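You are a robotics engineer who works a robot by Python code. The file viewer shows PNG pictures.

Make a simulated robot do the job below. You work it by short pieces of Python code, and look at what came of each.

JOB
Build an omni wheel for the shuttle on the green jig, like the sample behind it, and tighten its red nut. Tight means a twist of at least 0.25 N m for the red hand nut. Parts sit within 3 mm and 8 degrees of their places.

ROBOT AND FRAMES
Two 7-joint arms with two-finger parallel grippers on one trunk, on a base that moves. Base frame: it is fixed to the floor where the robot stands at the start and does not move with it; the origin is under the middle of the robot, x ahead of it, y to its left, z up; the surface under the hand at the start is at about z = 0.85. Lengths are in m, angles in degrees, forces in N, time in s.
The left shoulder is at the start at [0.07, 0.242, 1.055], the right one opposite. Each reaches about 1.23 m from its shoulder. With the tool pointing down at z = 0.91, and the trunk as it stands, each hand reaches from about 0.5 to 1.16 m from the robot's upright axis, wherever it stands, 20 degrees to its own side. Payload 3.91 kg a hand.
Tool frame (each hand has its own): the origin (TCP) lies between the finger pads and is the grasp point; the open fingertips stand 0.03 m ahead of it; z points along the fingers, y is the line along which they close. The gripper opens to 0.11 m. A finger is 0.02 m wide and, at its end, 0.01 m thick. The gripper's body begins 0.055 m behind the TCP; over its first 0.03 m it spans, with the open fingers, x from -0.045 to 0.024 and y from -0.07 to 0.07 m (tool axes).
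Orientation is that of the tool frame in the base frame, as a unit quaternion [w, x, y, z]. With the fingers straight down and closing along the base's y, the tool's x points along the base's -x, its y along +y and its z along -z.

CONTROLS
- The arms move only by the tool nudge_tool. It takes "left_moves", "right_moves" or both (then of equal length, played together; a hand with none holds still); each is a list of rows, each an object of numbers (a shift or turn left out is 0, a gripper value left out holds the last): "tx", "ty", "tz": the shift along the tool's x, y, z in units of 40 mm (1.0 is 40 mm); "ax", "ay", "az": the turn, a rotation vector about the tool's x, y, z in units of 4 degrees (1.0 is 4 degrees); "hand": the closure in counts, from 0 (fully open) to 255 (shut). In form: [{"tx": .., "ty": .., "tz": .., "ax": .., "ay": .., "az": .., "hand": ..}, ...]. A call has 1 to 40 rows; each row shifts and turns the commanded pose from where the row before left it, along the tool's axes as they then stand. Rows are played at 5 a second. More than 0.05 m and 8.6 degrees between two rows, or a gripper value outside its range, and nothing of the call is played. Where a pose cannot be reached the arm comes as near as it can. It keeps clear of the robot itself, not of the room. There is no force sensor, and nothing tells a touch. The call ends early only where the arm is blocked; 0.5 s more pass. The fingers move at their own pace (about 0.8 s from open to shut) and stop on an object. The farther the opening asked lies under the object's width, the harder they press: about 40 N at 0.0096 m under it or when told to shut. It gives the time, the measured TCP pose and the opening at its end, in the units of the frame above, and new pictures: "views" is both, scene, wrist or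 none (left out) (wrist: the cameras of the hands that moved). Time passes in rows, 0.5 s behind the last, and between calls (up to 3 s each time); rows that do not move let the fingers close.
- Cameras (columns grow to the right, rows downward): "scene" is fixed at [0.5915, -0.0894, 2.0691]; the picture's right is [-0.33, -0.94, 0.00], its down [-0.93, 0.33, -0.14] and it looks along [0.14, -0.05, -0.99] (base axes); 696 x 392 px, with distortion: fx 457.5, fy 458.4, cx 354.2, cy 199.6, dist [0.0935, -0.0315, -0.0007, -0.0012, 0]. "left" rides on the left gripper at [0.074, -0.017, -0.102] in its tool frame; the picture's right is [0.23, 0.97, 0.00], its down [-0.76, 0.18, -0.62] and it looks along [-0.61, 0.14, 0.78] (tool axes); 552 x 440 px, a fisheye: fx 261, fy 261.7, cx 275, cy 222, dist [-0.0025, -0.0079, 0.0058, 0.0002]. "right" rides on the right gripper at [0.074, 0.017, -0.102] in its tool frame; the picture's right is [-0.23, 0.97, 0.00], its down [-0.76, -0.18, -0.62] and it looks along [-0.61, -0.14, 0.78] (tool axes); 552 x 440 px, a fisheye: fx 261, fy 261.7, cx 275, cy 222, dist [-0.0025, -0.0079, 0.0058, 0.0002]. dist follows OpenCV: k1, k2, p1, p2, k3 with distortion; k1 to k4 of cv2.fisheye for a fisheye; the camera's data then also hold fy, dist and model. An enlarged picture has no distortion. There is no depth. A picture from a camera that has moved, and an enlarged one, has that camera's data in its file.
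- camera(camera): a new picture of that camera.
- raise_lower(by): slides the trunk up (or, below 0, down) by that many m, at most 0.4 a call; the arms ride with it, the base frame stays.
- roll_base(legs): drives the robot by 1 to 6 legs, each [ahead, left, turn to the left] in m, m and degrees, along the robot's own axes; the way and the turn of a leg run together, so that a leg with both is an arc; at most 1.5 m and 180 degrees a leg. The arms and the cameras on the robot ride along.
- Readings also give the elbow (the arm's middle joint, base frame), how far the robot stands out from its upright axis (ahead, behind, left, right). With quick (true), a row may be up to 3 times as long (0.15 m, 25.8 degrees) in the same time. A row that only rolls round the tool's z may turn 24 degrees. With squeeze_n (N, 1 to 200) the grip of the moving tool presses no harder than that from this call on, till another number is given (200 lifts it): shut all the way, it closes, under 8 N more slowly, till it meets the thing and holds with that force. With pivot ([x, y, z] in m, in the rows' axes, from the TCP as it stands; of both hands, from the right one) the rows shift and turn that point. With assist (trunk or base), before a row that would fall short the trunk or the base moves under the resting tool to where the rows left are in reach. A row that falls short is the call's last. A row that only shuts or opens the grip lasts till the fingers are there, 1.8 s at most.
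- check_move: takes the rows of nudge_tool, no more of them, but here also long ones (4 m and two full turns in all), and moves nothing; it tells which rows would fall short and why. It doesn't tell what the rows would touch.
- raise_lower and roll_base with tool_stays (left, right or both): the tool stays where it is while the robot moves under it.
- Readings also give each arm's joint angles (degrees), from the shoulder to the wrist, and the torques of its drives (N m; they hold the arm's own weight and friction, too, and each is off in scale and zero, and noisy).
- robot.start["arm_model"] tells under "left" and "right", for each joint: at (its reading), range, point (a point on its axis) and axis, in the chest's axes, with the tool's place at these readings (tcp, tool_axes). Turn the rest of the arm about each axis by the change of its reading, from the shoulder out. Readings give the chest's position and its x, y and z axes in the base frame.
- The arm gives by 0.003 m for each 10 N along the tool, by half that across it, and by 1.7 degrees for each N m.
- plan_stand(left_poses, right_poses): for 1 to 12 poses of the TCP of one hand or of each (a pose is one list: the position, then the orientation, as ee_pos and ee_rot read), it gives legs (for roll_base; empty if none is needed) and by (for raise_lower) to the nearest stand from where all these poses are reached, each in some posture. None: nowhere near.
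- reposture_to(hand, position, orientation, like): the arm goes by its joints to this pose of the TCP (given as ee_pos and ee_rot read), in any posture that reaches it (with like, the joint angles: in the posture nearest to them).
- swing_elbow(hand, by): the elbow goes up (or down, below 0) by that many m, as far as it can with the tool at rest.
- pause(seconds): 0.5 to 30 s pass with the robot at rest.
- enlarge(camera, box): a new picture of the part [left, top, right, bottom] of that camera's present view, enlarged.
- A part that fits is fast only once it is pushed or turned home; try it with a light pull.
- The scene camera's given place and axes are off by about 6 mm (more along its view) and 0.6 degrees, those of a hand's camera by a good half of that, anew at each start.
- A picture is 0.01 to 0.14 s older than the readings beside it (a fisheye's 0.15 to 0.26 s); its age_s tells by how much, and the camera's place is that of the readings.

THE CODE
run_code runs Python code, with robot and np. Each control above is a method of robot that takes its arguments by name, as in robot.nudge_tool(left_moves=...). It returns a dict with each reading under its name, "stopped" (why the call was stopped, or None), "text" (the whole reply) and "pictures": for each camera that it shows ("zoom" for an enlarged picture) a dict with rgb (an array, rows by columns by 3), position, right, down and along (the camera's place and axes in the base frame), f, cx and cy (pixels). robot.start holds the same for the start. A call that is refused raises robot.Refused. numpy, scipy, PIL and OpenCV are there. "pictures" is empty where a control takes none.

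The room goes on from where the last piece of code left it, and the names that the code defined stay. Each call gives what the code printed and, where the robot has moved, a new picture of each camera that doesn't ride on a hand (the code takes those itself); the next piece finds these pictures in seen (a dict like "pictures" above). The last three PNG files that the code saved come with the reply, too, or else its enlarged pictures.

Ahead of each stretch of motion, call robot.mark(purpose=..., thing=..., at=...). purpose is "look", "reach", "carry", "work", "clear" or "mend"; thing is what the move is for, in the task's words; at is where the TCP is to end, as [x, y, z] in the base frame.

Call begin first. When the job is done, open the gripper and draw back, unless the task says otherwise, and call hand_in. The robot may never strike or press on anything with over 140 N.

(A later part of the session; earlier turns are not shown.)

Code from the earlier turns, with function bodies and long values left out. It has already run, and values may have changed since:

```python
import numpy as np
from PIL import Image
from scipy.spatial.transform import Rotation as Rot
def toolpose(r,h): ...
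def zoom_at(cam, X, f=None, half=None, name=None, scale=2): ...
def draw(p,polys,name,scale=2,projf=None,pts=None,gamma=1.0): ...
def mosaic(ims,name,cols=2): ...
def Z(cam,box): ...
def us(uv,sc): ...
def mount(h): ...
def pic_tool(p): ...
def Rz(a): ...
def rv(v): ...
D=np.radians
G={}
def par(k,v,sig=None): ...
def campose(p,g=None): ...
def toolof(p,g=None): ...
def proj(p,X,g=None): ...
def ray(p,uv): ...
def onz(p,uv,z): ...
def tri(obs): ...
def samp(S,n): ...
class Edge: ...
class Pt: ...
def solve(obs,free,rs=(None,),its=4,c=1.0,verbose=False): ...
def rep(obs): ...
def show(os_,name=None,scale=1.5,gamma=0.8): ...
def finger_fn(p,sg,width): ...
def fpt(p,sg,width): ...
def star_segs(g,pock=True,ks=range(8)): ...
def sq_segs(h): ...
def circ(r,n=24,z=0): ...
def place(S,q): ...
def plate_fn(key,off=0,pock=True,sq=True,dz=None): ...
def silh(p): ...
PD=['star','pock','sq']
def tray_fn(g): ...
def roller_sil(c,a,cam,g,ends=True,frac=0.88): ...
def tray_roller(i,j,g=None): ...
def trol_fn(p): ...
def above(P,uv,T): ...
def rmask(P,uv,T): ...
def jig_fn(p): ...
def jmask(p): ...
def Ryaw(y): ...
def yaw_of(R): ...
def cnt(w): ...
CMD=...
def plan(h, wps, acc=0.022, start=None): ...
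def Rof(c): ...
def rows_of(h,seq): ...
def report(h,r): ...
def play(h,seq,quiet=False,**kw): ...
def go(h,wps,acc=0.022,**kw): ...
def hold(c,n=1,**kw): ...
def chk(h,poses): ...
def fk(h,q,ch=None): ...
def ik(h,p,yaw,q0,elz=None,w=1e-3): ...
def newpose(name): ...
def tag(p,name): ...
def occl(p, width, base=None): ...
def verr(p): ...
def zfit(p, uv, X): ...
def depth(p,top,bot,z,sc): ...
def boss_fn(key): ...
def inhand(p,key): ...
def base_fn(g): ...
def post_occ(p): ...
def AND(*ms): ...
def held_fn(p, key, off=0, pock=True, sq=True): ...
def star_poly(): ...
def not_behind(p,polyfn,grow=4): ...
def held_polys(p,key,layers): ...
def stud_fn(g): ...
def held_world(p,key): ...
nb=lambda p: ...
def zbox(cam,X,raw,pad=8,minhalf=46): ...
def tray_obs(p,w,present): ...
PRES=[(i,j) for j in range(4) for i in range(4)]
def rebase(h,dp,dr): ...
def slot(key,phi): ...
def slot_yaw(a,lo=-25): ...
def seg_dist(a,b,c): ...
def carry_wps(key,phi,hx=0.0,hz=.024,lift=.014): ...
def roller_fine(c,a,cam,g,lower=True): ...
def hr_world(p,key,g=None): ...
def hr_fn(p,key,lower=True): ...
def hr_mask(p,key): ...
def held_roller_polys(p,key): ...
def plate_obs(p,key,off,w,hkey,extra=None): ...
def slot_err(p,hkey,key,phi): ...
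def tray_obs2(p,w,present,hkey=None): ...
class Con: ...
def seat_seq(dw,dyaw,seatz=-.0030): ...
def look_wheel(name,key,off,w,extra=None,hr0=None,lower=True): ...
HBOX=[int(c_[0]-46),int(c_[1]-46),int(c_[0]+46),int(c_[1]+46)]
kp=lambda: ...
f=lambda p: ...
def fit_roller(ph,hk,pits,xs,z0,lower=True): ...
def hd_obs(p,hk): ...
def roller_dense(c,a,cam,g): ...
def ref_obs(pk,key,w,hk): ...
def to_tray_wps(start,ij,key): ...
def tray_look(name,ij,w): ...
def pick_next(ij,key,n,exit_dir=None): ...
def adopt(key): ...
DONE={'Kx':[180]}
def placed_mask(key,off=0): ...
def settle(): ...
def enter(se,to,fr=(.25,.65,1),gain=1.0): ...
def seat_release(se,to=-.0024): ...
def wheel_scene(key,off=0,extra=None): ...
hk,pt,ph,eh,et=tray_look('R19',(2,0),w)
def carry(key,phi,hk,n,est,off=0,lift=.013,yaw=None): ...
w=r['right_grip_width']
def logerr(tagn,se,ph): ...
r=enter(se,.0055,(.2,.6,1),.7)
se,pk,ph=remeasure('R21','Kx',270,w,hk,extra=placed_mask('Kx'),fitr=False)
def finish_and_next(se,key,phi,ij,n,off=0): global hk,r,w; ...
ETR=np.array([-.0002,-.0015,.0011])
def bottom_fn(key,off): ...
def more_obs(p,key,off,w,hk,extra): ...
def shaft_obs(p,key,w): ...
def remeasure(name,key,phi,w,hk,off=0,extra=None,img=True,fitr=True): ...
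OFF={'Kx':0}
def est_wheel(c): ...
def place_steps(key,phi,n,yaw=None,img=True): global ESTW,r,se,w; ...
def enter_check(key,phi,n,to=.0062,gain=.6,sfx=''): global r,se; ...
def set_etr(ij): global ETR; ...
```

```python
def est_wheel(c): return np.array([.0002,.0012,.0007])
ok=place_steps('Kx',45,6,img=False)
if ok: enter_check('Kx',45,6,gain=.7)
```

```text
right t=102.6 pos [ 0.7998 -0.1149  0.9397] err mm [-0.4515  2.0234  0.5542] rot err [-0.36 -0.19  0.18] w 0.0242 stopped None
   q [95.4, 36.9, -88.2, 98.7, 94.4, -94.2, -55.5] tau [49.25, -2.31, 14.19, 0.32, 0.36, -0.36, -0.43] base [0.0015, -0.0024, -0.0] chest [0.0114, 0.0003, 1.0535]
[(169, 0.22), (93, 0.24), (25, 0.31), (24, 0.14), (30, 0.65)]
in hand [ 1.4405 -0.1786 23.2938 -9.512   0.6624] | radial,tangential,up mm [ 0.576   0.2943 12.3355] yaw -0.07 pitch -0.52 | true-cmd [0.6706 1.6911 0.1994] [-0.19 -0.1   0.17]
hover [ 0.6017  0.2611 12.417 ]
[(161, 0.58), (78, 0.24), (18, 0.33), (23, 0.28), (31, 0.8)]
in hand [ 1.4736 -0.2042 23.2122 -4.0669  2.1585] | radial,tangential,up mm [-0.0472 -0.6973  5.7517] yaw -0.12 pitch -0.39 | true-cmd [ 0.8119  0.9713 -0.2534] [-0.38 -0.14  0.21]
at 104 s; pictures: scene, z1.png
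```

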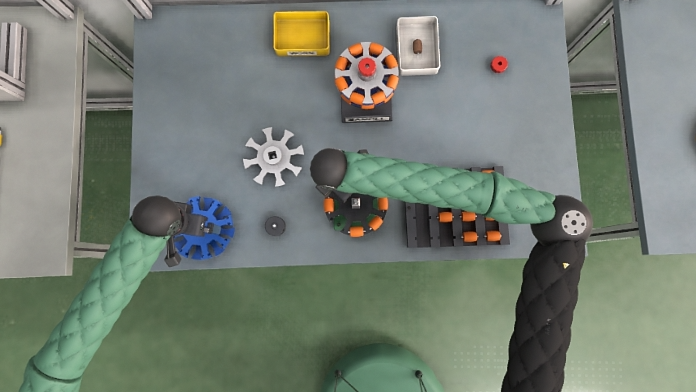

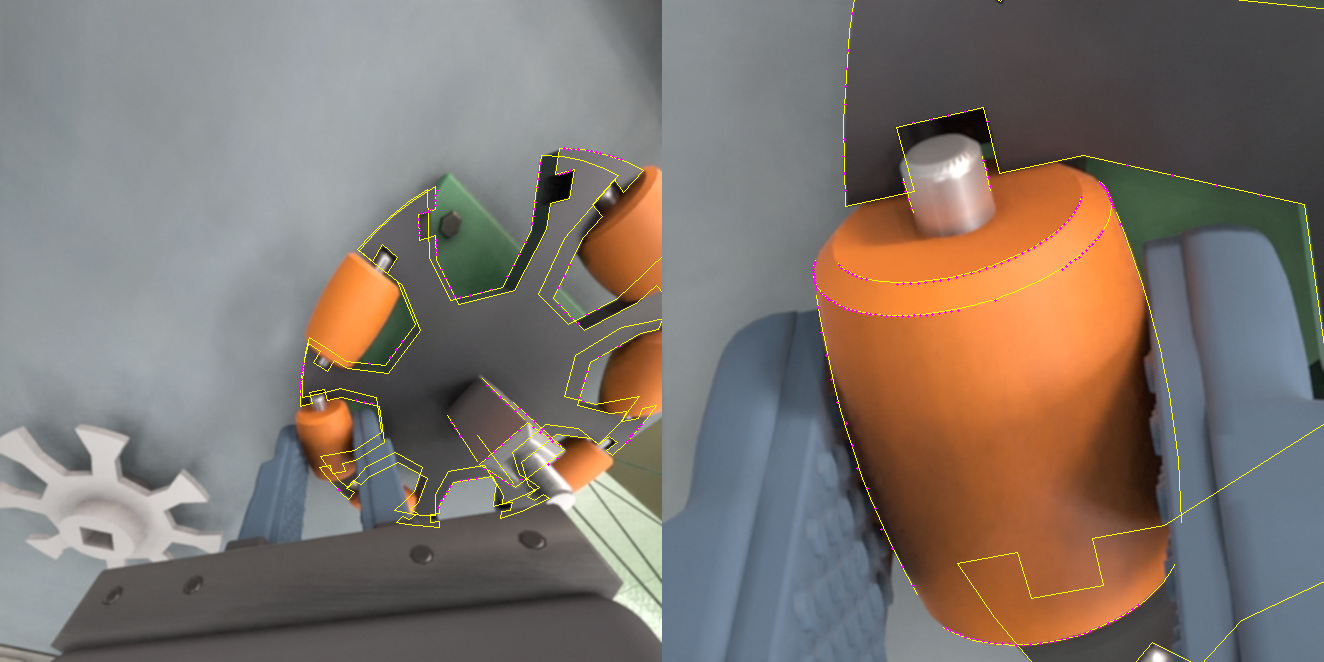

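```python
ETR=np.array([.0004,.0000,.0009]); finish_and_next(se,'Kx',45,(3,1),7)
```

```text
released: w 0.0301 tau [47.15, -2.21, 14.06, 0.29, 0.57, -0.8, -0.45]
16 rows
right t=111.3 pos [ 0.7379 -0.3949  0.8897] err mm [1.3386 0.0483 1.1975] rot err [-0.38 -0.29  0.21] w 0.024 stopped None
   by picture: err mm [1.4021 0.309  0.3771] rot err [-0.35 -0.38  0.19]
   q [95.0, 63.8, -92.1, 107.6, 92.1, -91.3, -28.8] tau [34.63, -2.58, 12.95, 0.55, 0.12, -0.5, -0.37] base [0.0015, -0.0024, -0.0] chest [0.0093, -0.0007, 1.049]
[(171, 0.24), (87, 0.19), (176, 0.29), (8, 0.46)]
in hand [-0.4505 -0.1965 23.259   4.1635 -0.9314] | vs seat [0.5701 0.0719 0.2132] | true-cmd [ 0.6073 -0.44    0.8722] [-0.28 -0.24  0.14]
[(114, 0.1)]
scene: plate moved [-0.1755 -0.0645 -0.0081] [-0.0287 -0.0005 -0.0024]
at 111 s; pictures: scene, z1.png
```

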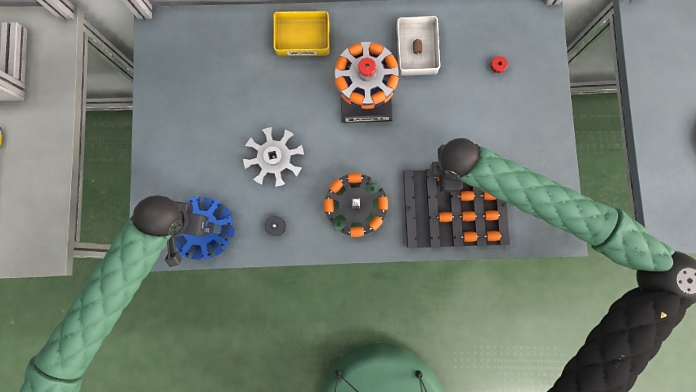

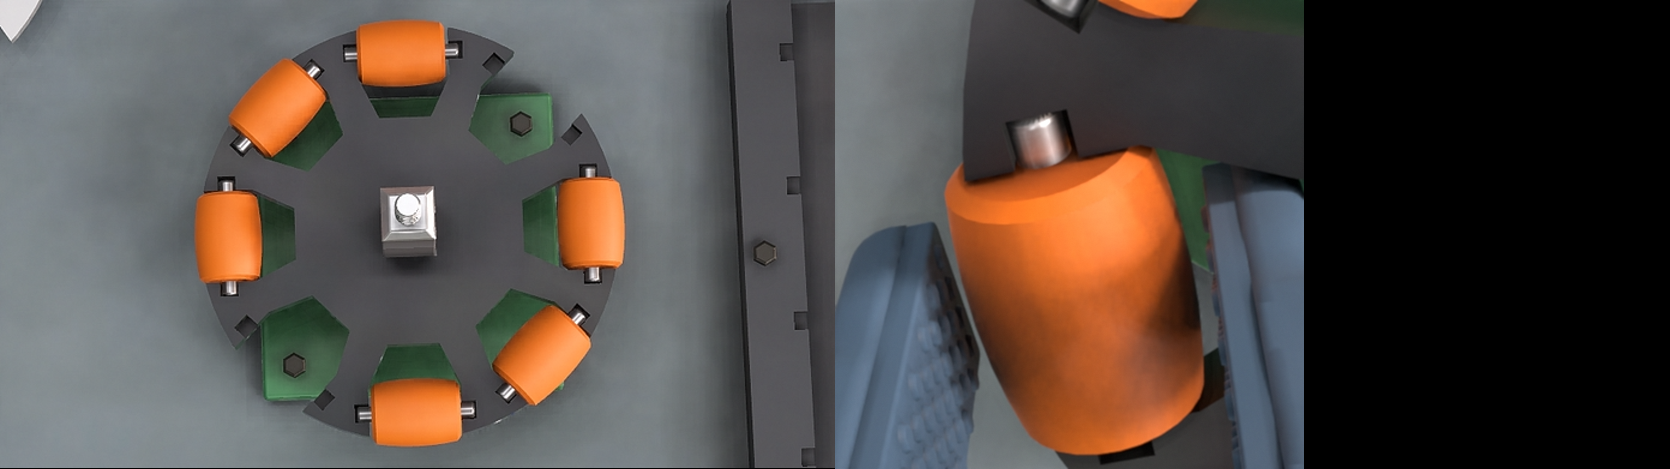

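```python
def est_wheel(c): return np.array([.0002,.0010,.0007])
ok=place_steps('Kx',315,7,img=False)
if ok: enter_check('Kx',315,7,gain=.6)
```

```text
right t=114.4 pos [ 0.7711 -0.2123  0.9412] err mm [0.2849 0.3358 1.9259] rot err [-0.34 -0.07  0.18] w 0.024 stopped None
   q [98.0, 47.0, -91.2, 104.6, 96.0, -93.1, 30.2] tau [44.63, -3.44, 14.82, -0.83, 0.41, -0.35, -0.5] base [0.0015, -0.0024, -0.0] chest [0.0102, 0.0003, 1.0519]
[(168, 0.17), (81, 0.24), (25, 0.17), (18, 0.2), (29, 0.47)]
in hand [-0.4796 -0.1762 23.3086  5.766  -2.3445] | radial,tangential,up mm [ 0.1009 -0.4447 13.4983] yaw 0.05 pitch 0.32 | true-cmd [-0.1724  0.7002  1.2477] [-0.26 -0.17  0.11]
hover [ 0.111  -0.4593 13.5231]
[(167, 0.21), (66, 0.21), (20, 0.19), (21, 0.18), (29, 0.42)]
in hand [-0.465  -0.1863 23.2838  4.9647 -1.638 ] | radial,tangential,up mm [0.3634 0.6321 5.9143] yaw -0.10 pitch 0.17 | true-cmd [0.7255 0.8314 0.9627] [-0.35 -0.1   0.01]
at 116 s; pictures: scene, z1.png
```

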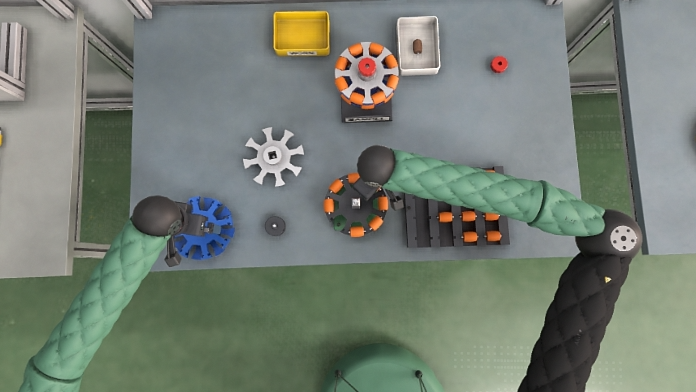

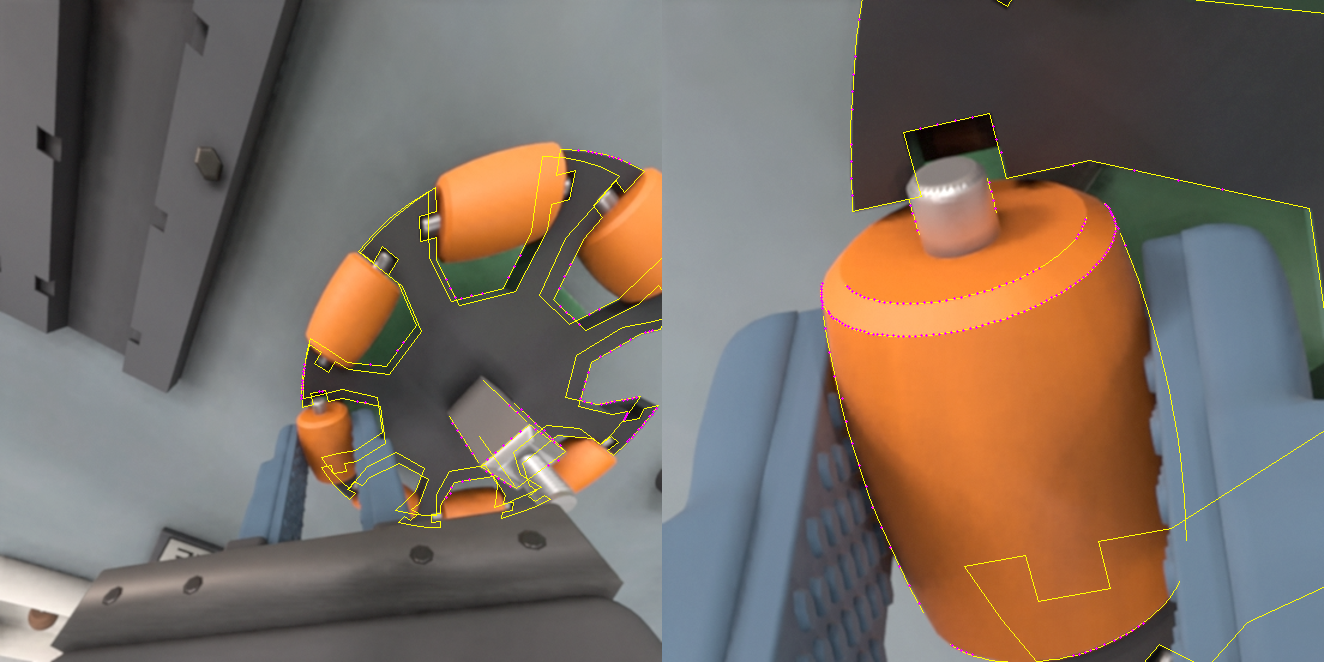

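```python
finish_and_next(se,'Kx',315,(1,1),8)
```

```text
released: w 0.03 tau [43.41, -3.07, 13.9, 0.29, 0.36, -0.37, -0.52]
13 rows
right t=122.6 pos [ 0.6339 -0.3626  0.8891] err mm [ 0.5154 -0.1163  0.5975] rot err [-0.38 -0.29  0.21] w 0.0242 stopped None
   by picture: err mm [ 0.9842 -1.5288  0.2895] rot err [-0.18 -0.4   0.22]
   q [94.1, 69.6, -90.9, 122.3, 92.1, -91.4, -19.8] tau [29.39, -4.2, 13.24, 0.27, 0.31, -0.15, -0.3] base [0.0015, -0.0024, -0.0] chest [0.0095, -0.0016, 1.0521]
[(165, 0.19), (129, 0.2), (210, 0.27), (5, 0.28)]
in hand [-0.8345 -0.1946 22.5055 -0.806  -0.0958] | vs seat [0.5713 0.0671 0.2571] | true-cmd [ 0.5132 -0.8514  0.1621] [-0.18 -0.19  0.15]
[(94, 0.19)]
scene: plate moved [0.1921 0.5769 0.0058] [-0.2772  0.0036 -0.0064]
at 123 s; pictures: scene, z1.png
```

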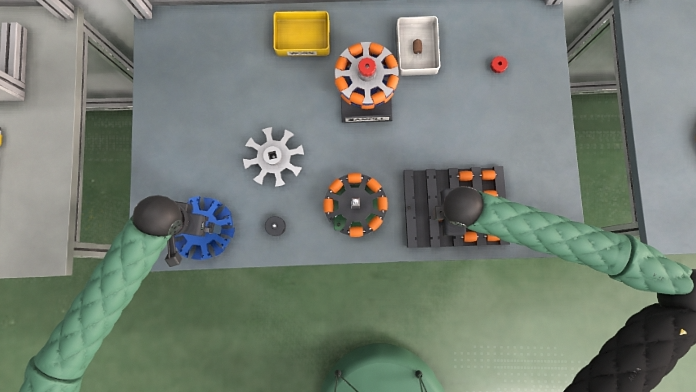

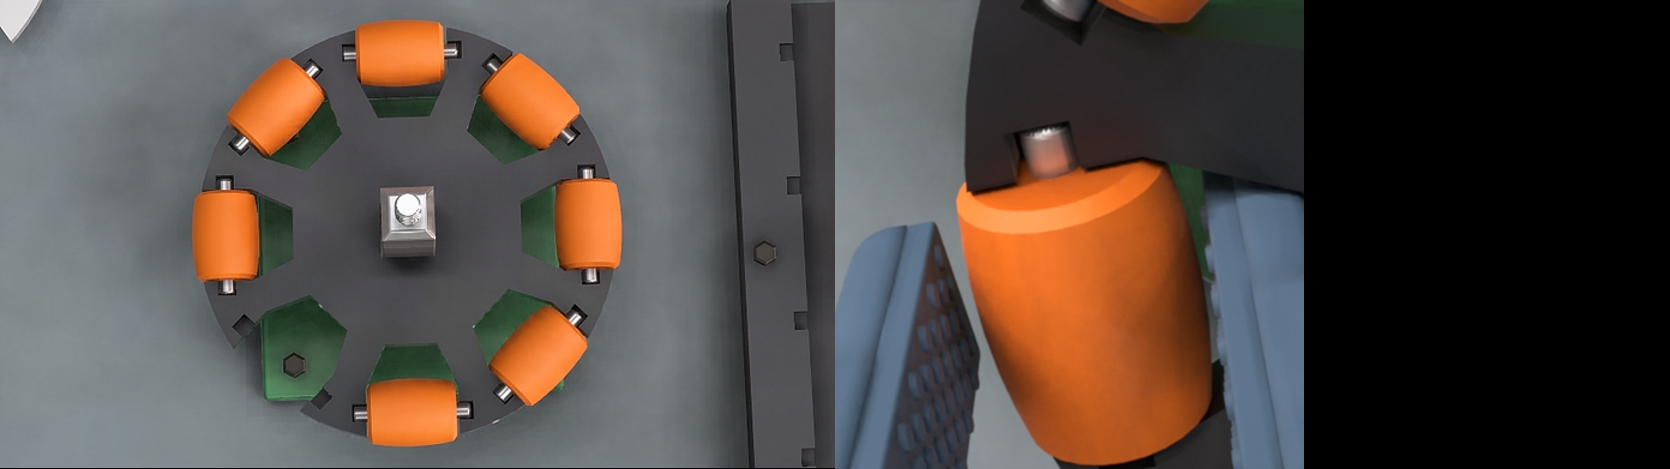

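```python
def smart_gain(se):
    # small corrections overshoot by about half a millimetre
    m=np.linalg.norm(se[0][:2]); return 0.0 if m<.00035 else max(.25,1-.0006/m)
ok=place_steps('Kx',135,8,img=False)
if ok: print('gain',smart_gain(se)); enter_check('Kx',135,8,gain=smart_gain(se))
```

```text
right t=126.4 pos [ 0.7061 -0.0858  0.9398] err mm [-0.0026  2.0359  1.2794] rot err [-0.81 -0.06  0.09] w 0.0242 stopped None
   q [99.7, 38.6, -92.4, 111.1, 97.8, -90.9, 45.3] tau [45.22, -2.66, 14.67, -0.33, 0.33, -0.41, -0.35] base [0.0015, -0.0024, -0.0] chest [0.0119, 0.0008, 1.0523]
[(159, 0.16), (40, 0.26), (18, 0.16), (33, 0.24), (32, 0.51)]
in hand [-0.8851 -0.236  22.6104 -2.1278  0.7096] | radial,tangential,up mm [ 0.2791 -0.0264 13.2243] yaw -0.23 pitch 0.29 | true-cmd [0.0148 1.455  1.0294] [-0.65 -0.19  0.01]
hover [ 0.3002 -0.0013 13.2767]
gain 0.0
[(157, 0.18), (34, 0.34), (7, 0.09), (31, 0.24), (29, 0.5)]
in hand [-0.8598 -0.2153 22.558  -1.4669  0.3069] | radial,tangential,up mm [0.3535 0.3069 5.0158] yaw -0.22 pitch -0.00 | true-cmd [-0.3056  1.1814 -0.1565] [-0.2  -0.25 -0.  ]
at 128 s; pictures: scene, z1.png
```

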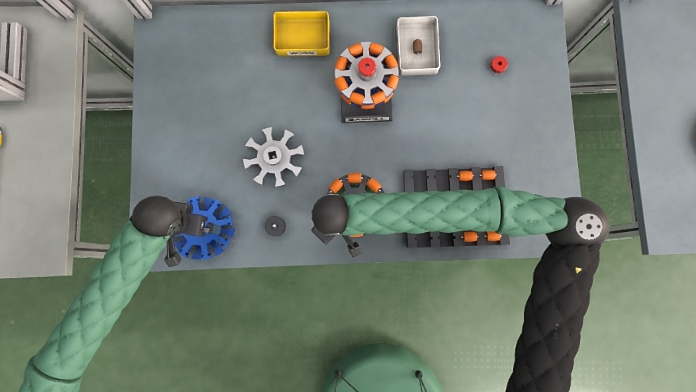

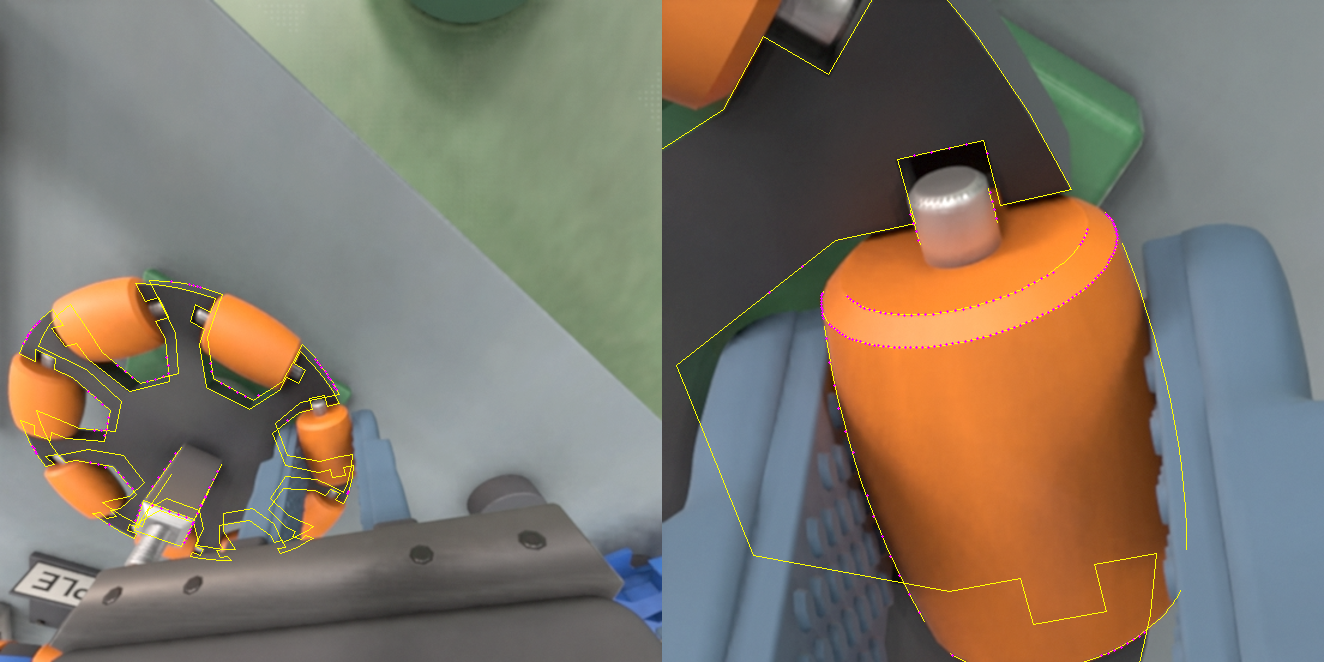

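```python
ETR=np.array([.0004,-.0004,.0006]); finish_and_next(se,'Kx',135,(3,2),9)
```

```text
released: w 0.0315 tau [44.08, -2.61, 13.99, -0.01, 0.29, -0.32, -0.29]
18 rows
right t=135.8 pos [ 0.7194 -0.4517  0.8894] err mm [0.8534 0.1016 0.5975] rot err [-0.31  0.19  0.21] w 0.0241 stopped None
   by picture: err mm [ 0.0649 -0.1603 -0.3701] rot err [-0.24  0.18  0.15]
   q [93.3, 68.9, -90.8, 107.6, 91.6, -91.9, -33.8] tau [33.13, -2.51, 15.54, 0.27, -0.51, 0.48, -0.38] base [0.0015, -0.0024, -0.0] chest [0.0091, -0.0014, 1.0566]
[(174, 0.18), (67, 0.22), (205, 0.25), (8, 0.3)]
in hand [-0.3676 -0.1596 23.0731  2.4753 -0.324 ] | vs seat [ 0.6054 -0.3029  0.0753] | true-cmd [ 0.7202 -1.1318  0.2497] [-0.3   0.09  0.2 ]
[(76, 0.21)]
scene: plate moved [ 0.3613 -0.3659  0.0356] [ 0.1916 -0.0061 -0.0097]
at 136 s; pictures: scene, z1.png
```

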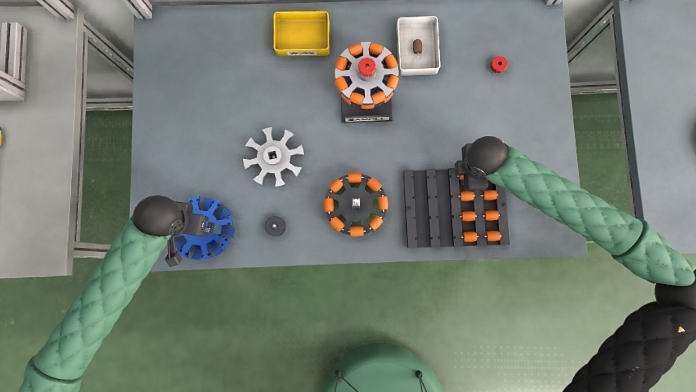

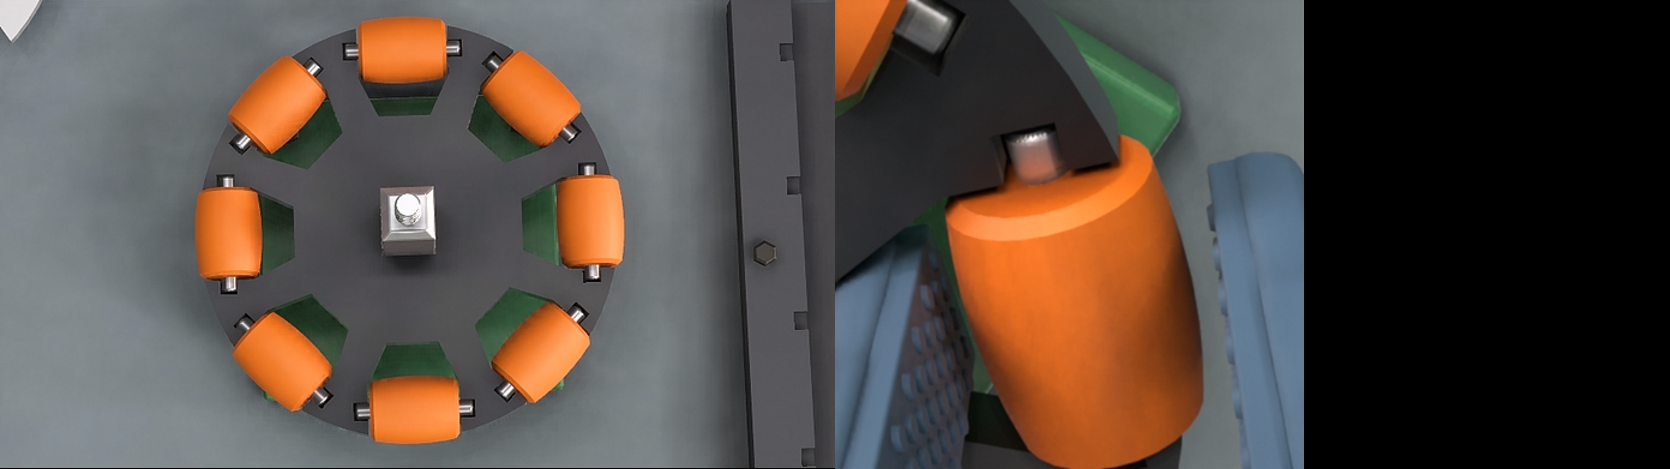

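```python
HK9=hk
newpose('L5'); L5=tag(Z('left',[150,20,405,265]),'L5')
e=[Edge(L5,plate_fn('B',22.5),PD+['B'],3,.5,occl(L5,.104,silh(L5)))]
solve(e,['L5'],rs=(8,5,3,2)); rep(e); ep_,er_=verr(L5); print(ep_*1000,er_,np.degrees(G['B'][3]),np.degrees(G['Kx'][3]))
B_=G['B'].copy(); tgt=np.array([B_[0],B_[1],B_[2]+.018])-ep_; yw=np.degrees(B_[3])-22.5-er_[2]
robot.mark(purpose='reach',thing='blue middle plate of the omni wheel',at=[float(B_[0]),float(B_[1]),float(B_[2]+.018)])
seq=plan('left',[dict(p=[tgt[0],tgt[1],tgt[2]+.022],yaw=yw,v=.02,r=.004),dict(p=tgt,v=.014)])
seq+=hold(seq[-1],1,hand=255)
r=play('left',seq,squeeze_n=30); w=r['left_grip_width']
newpose('L6'); L6=tag(Z('left',[130,20,425,285]),'L6')
par('Hb',[0,0,-.018,D(22.5),0,0])
eH=[Edge(L6,held_fn(L6,'Hb',22.5),PD+['Hb'],3,.5,occl(L6,w,silh(L6)))]
solve(eH,['Hb'],rs=(10,6,3,2)); rep(eH); print('in hand',G['Hb'][:3]*1000,np.degrees(G['Hb'][3:]))
show(eH,'z1.png',1.5)
```

```text
[(219, 0.24)]
[-2.2755  2.0481  1.1285] [-0.1083 -0.1274 -0.0739] -5.412671165916845 -17.51720127586608
5 rows
left t=138.0 pos [0.8185 0.2445 0.9132] err mm [-0.1917  0.5424  1.8955] rot err [ 0.14  0.08 -0.29] w 0.0877 stopped None
   by picture: err mm [-1.3726  3.6588  1.2915] rot err [ 0.09 -0.1  -0.22]
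   q [94.6, 46.8, -90.7, 97.8, 93.2, -91.9, 23.0] tau [60.28, -2.56, 14.02, 1.96, 0.03, 0.11, -0.06] base [0.0015, -0.0024, -0.0] chest [0.0089, -0.0013, 1.0565]
[(148, 0.16)]
in hand [  0.7897   0.0917 -18.3623] [22.4452  0.0578  0.2079]
at 138 s; pictures: scene, z1.png
```

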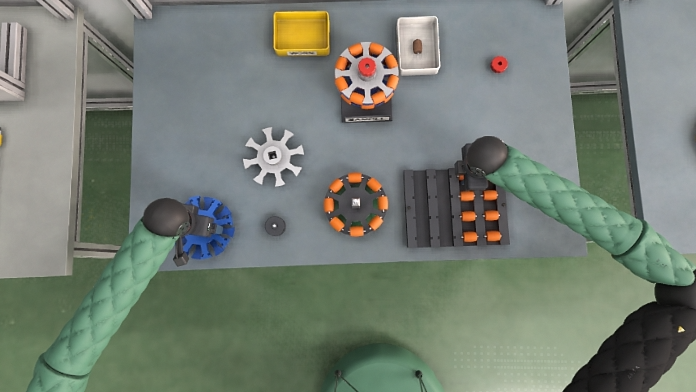

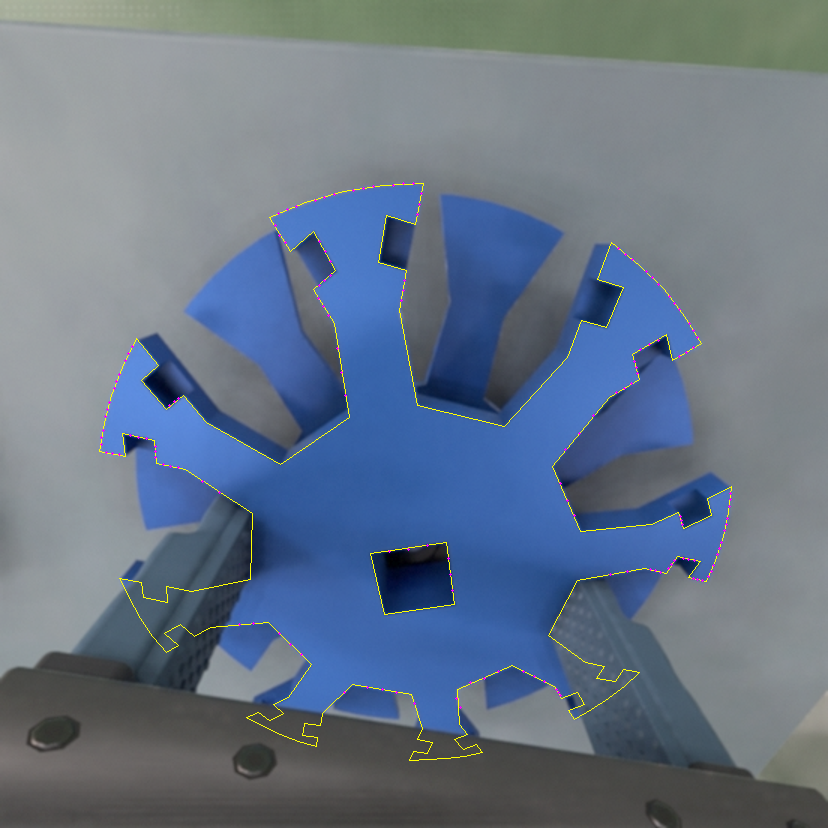

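```python
J=G['J'].copy(); hb=G['Hb']; yj=np.degrees(G['Kx'][3])-np.degrees(hb[3])
tg_=np.array([J[0],J[1],J[2]+.075+.009+.025])-Rz(D(yj))@hb[:3]-np.array([-.0021,.0018,.0012])
robot.mark(purpose='carry',thing='blue middle plate onto the jig',at=[float(J[0]),float(J[1]),float(J[2]+.035+.0184)])
r=go('left',[dict(z=1.045,r=.07),dict(p=[tg_[0],tg_[1],1.042],yaw=yj,r=.014),dict(p=tg_,v=.012)],views='none',quiet=True); r=settle(); report('left',r)
def look_held(name,hkey,layers,off,pock,w,below,boff,hub=True,img=True):
    newpose(name); pk=tag(Z('left',[130,20,425,285]),name); pj=tag(Z('left',[190,25,390,160]),name); pt=tag(Z('left',[20,90,150,260]),name)
    eH=[Edge(pk,held_fn(pk,hkey,off,pock,pock),PD+[hkey],3,.5,occl(pk,w,silh(pk)))]
    solve(eH,[hkey],rs=(5,3,2),its=3)
    nb=lambda p: not_behind(p,held_polys(p,hkey,layers),3)
    ob=[]
    for p in (pk,pj):
        pm=placed_mask(below,boff)(p)
        kp=lambda: [place(circ(.084,24)[:,0]+[0,0,dz],G[below]) for dz in (0.005,-.01,G['J'][2]-G[below][2])]
        ob.append(Edge(p,plate_fn(below,boff,sq=False),PD+[below],4,.5,AND(silh(p),occl(p,w),nb(p),pm,post_occ(p))))
    ob+=tray_obs2(pt,w,[k for k in PRES])
    ob[2].mask=AND(ob[2].mask,nb(pt))
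    if len(ob)>3: ob[3].mask=AND(ob[3].mask,nb(pt))
    return pk,pj,pt,eH,ob,nb
LAY=[(22.5,0),(22.5,-.01),(0,-.020),(0,-.025)]
pk,pj,pt,eH,ob,nb=look_held('L7','Hb',LAY,22.5,True,w,'Kx',0)
ob.append(Edge(pk,plate_fn('W',22.5,False,False),PD+['W'],3,.4,AND(silh(pk),nb(pk),occl(pk,w))))
sd=solve(ob,['L7'],rs=(8,5,3,2)); rep(eH+ob); print(sd)
c_,Rw=held_world(pk,'Hb'); print('plate-jig mm',(c_-G['J'][:3])*1000,'rot vs black',np.degrees(Rot.from_matrix(Rw@Rz(G['Kx'][3]).T).as_rotvec()),'true-cmd',verr(pk))
mosaic([show([eH[0],ob[0],ob[-1]],None,1.2),show(ob[1],None,1.2),show(ob[2:-1],None,1.2)],'z1.png',3)
```

```text
left t=141.9 pos [ 0.7381 -0.1501  1.022 ] err mm [-2.8273  0.5608  2.5448] rot err [ 0.07 -0.15  0.08] w 0.0877 stopped None
   q [101.3, 13.7, -86.9, 91.5, 100.5, -95.1, 38.7] tau [71.34, 1.66, 17.38, -2.11, 0.13, -0.06, -0.22] base [0.0015, -0.0024, -0.0] chest [0.0093, -0.0044, 1.0574]
[(148, 0.27), (9, 0.34), (13, 0.09), (167, 0.19), (360, 0.45), (41, 0.1)]
{'L7': array([0.0003, 0.0002, 0.0002, 0.0009, 0.0013, 0.0008])}
plate-jig mm [  0.038   -0.4304 108.6791] rot vs black [ 0.0573 -0.0854  0.0941] true-cmd (array([-0.0021,  0.0014,  0.0009]), array([-0.065 , -0.2759,  0.0933]))
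at 142 s; pictures: scene, z1.png
```

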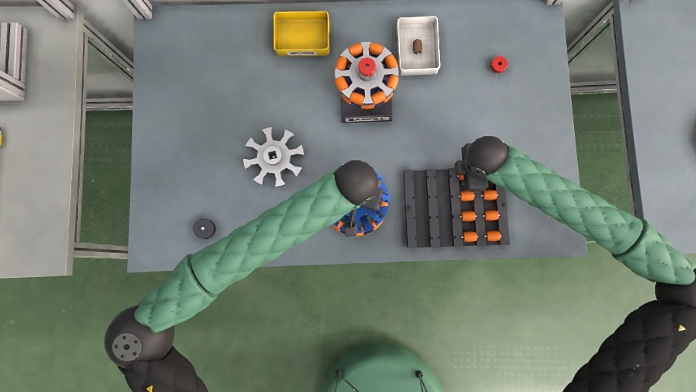

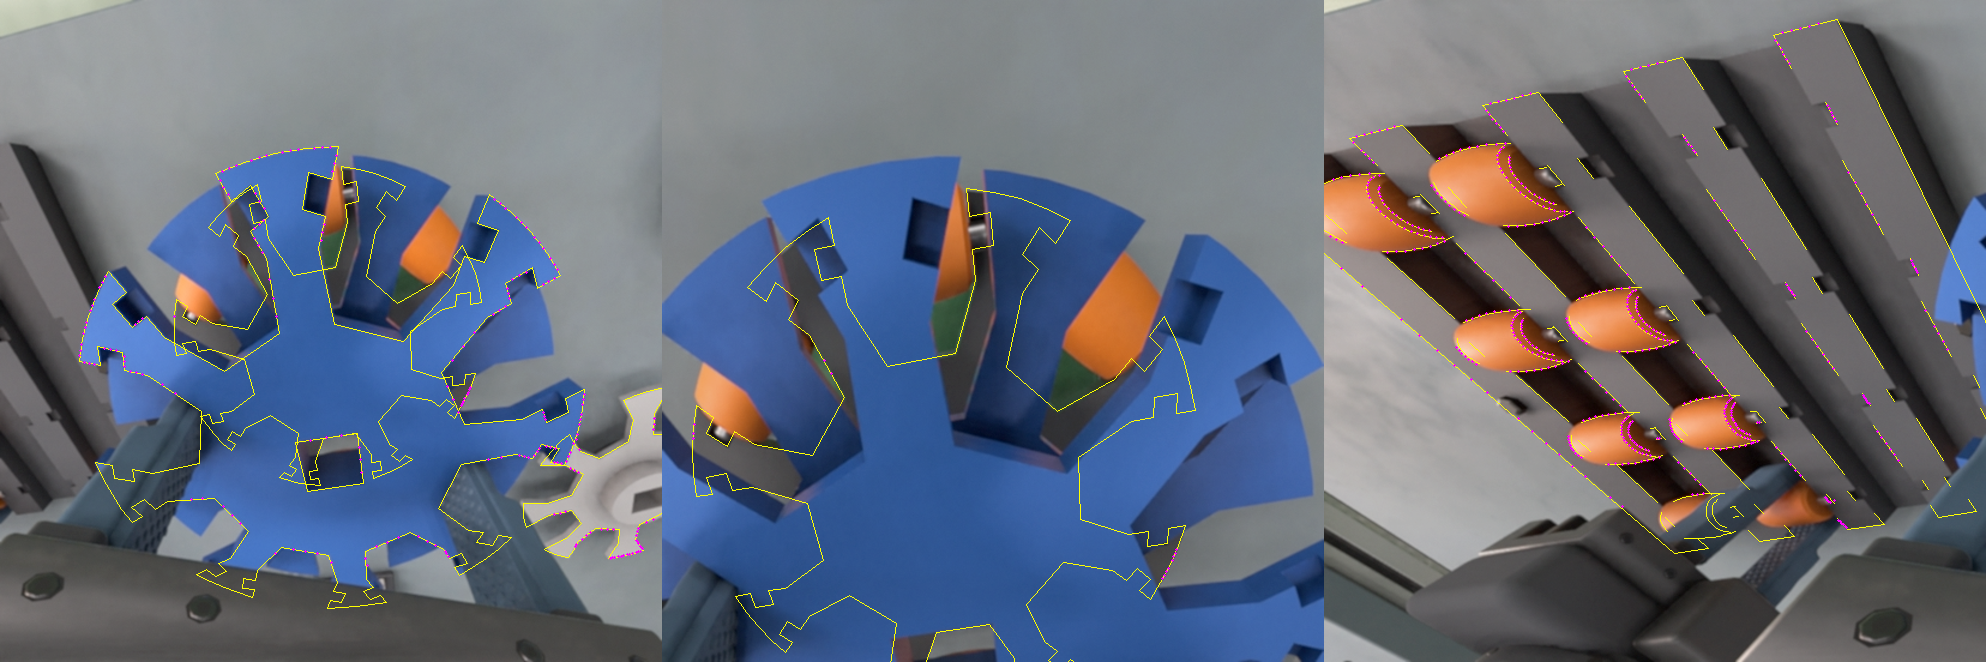

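```python
d=c_-G['J'][:3]; c=CMD['left']; zs_=c['p'][2]-(d[2]-.035); p0=c['p']-np.r_[.3*d[:2],0]
r=go('left',[dict(p=[p0[0],p0[1],zs_+.050],v=.018),dict(z=zs_+.036,v=.006),dict(z=zs_+.0105,v=.014)],views='none',quiet=True); r=settle(); report('left',r)
pk,pj,pt,eH,ob,nb=look_held('L8','Hb',LAY,22.5,True,w,'Kx',0)
ob.append(Edge(pk,plate_fn('W',22.5,False,False),PD+['W'],3,.4,AND(silh(pk),nb(pk),occl(pk,w))))
sd=solve(ob,['L8'],rs=(8,5,3,2)); rep(eH+ob); print(G['Hb'][:3]*1000,np.degrees(G['Hb'][3:]))
c_,Rw=held_world(pk,'Hb'); print('plate-jig mm',(c_-G['J'][:3])*1000,'rot vs black',np.degrees(Rot.from_matrix(Rw@Rz(G['Kx'][3]).T).as_rotvec()),'true-cmd',verr(pk))
mosaic([draw(pk,[],None,1.5),draw(pj,[],None,1.5)],'z1.png')
```

```text
left t=144.3 pos [ 0.7385 -0.1501  0.956 ] err mm [-2.4159  0.4317 -0.2761] rot err [ 0.24 -0.33  0.08] w 0.0877 stopped None
   q [97.9, 14.1, -89.4, 93.3, 96.9, -91.8, 39.5] tau [70.71, -0.98, 16.48, 1.09, 1.01, -0.45, 0.0] base [0.0015, -0.0024, -0.0] chest [0.01, -0.0045, 1.0582]
[(148, 0.2), (0, 0), (0, 0), (111, 0.18), (179, 0.41), (24, 0.27)]
[  0.8174   0.0625 -18.2726] [22.4505 -0.0524  0.1322]
plate-jig mm [-0.3357  0.017  45.1553] rot vs black [-0.069  -0.3261  0.0848] true-cmd (array([-0.0026,  0.0018,  0.0004]), array([-0.1136, -0.4611,  0.0795]))
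at 144 s; pictures: scene, z1.png
```

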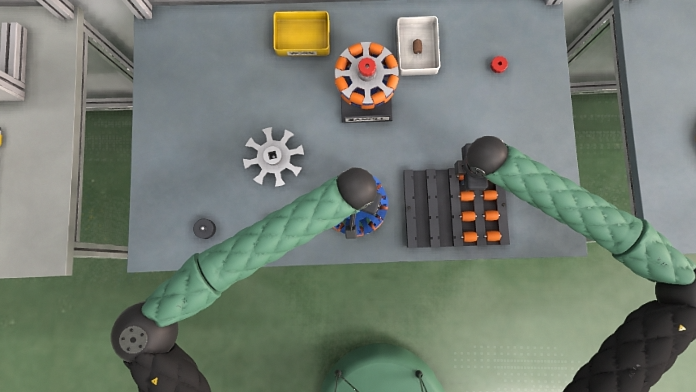

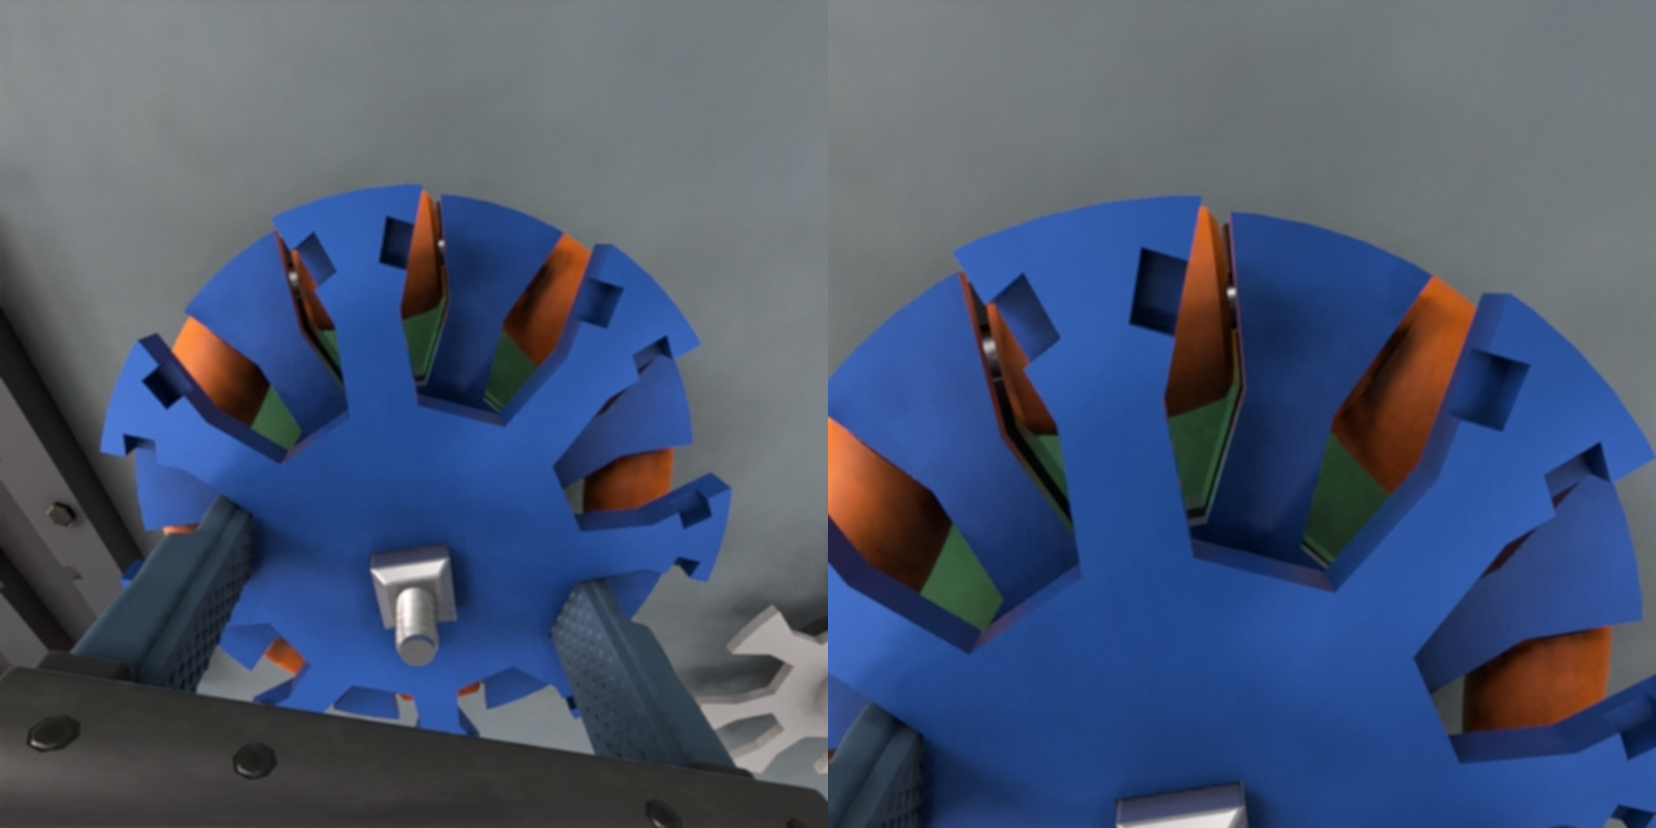

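```python
d=c_-G['J'][:3]; c=CMD['left']
r=go('left',[dict(z=c['p'][2]-(d[2]-.035)-.001,v=.004)],views='none',quiet=True); r=settle(); report('left',r)
pk,pj,pt,eH,ob,nb=look_held('L9','Hb',LAY,22.5,True,w,'Kx',0)
ob=ob[2:]+[Edge(pk,plate_fn('W',22.5,False,False),PD+['W'],3,.4,AND(silh(pk),nb(pk),occl(pk,w))),Edge(pk,jig_fn(pk),['J','jg'],4,.4,AND(jmask(pk),occl(pk,w),lambda P,uv,T:P[:,2]>G['J'][2]+.038))]
sd=solve(ob,['L9'],rs=(8,5,3,2)); rep(eH+ob); print(G['Hb'][:3]*1000,np.degrees(G['Hb'][3:]))
c_,Rw=held_world(pk,'Hb'); print('plate-jig mm',(c_-G['J'][:3])*1000,'rot vs black',np.degrees(Rot.from_matrix(Rw@Rz(G['Kx'][3]).T).as_rotvec()),'true-cmd',verr(pk))
rawr=robot.camera(camera='right')['pictures']['right']
mosaic([draw(pk,[],None,1.3),draw(rawr,[],None,1.6)],'z1.png')
```

```text
left t=145.8 pos [ 0.7403 -0.148   0.9475] err mm [-0.6159  2.5317  2.3792] rot err [ 0.    0.   -0.02] w 0.0877 stopped None
   q [97.7, 14.1, -90.1, 93.2, 97.1, -91.1, 39.3] tau [69.37, 1.0, 15.07, -0.42, -0.22, -0.24, -0.17] base [0.0015, -0.0024, -0.0] chest [0.0105, -0.0038, 1.0571]
[(148, 0.2), (105, 0.55), (152, 0.56), (12, 1.11), (41, 0.36)]
[  0.8026   0.0522 -18.2631] [22.4474 -0.0409  0.0616]
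plate-jig mm [ 0.9231 -0.5243 35.9459] rot vs black [-0.0901 -0.2758 -0.1075] true-cmd (array([-0.0013,  0.0012,  0.0024]), array([-0.0984, -0.3492, -0.1096]))
at 146 s; pictures: scene, z1.png
```

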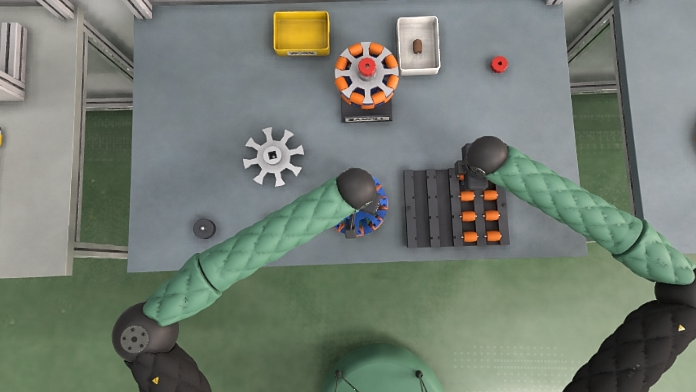

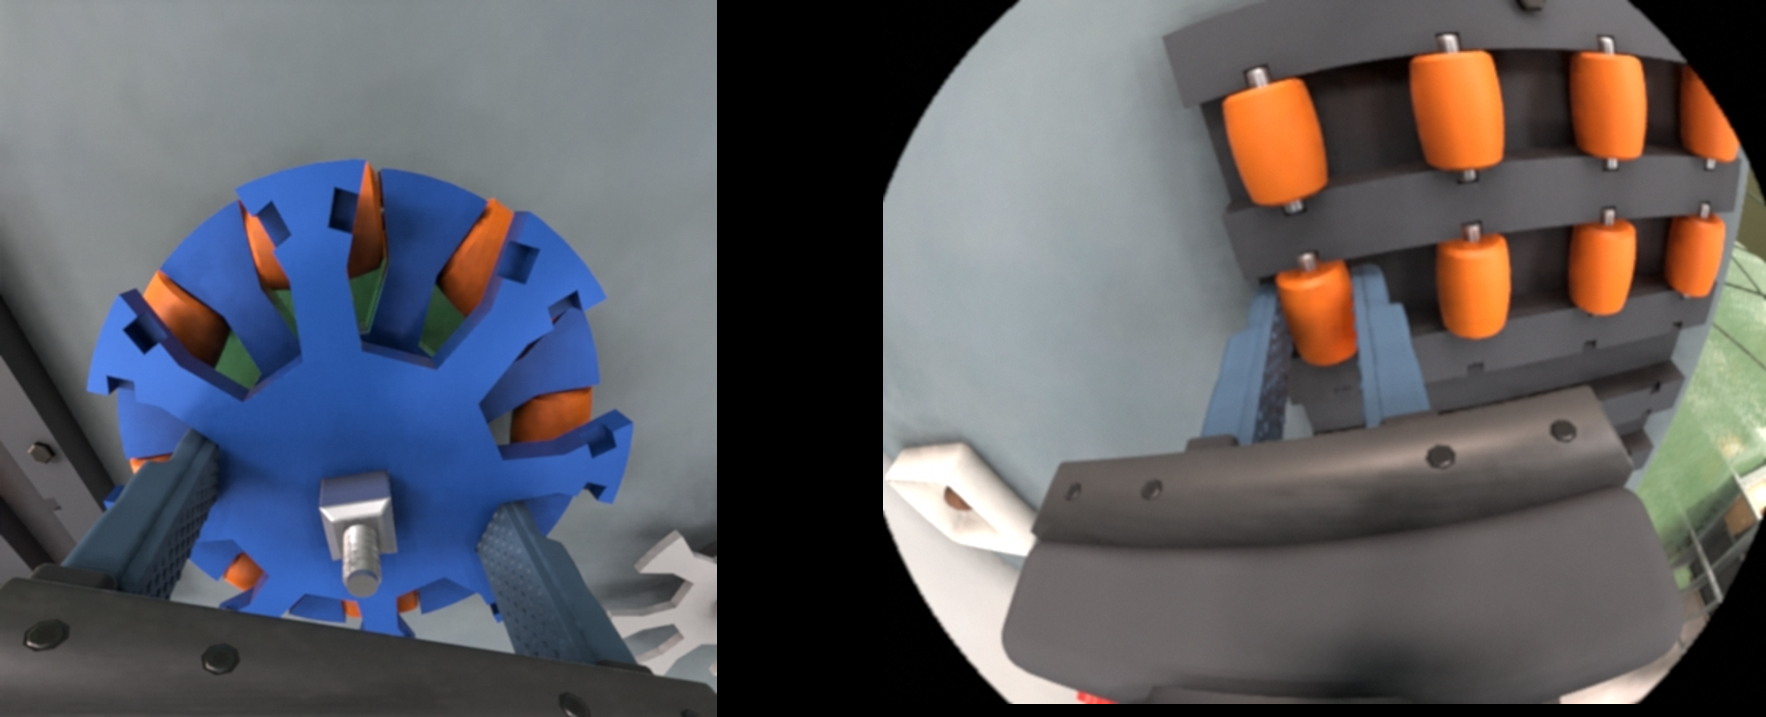

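```python
G['L9'][:3]=CMD['left']['p']+np.array([-.0025,.0018,.0016])-pic_tool(pk)[1]
R8_=toolof([o for o in [dict(pk)] ][0])[0]
sd=solve(ob,['L9'],rs=(4,3,2)); rep(ob)
c_,Rw=held_world(pk,'Hb'); print('plate-jig mm',(c_-G['J'][:3])*1000,'rot vs black',np.degrees(Rot.from_matrix(Rw@Rz(G['Kx'][3]).T).as_rotvec()),'true-cmd',verr(pk), 'black top',G['Kx'][2]-G['J'][2])
mosaic([show(ob[2:],None,1.3),show(ob[:2],None,1.3)],'z1.png')
```

```text
[(105, 0.57), (153, 0.55), (12, 1.07), (41, 0.31)]
plate-jig mm [ 0.9154 -0.507  35.9503] rot vs black [-0.0894 -0.2733 -0.1047] true-cmd (array([-0.0013,  0.0012,  0.0024]), array([-0.0977, -0.3467, -0.1068])) black top 0.010422246252853595
at 146 s; pictures: z1.png
```

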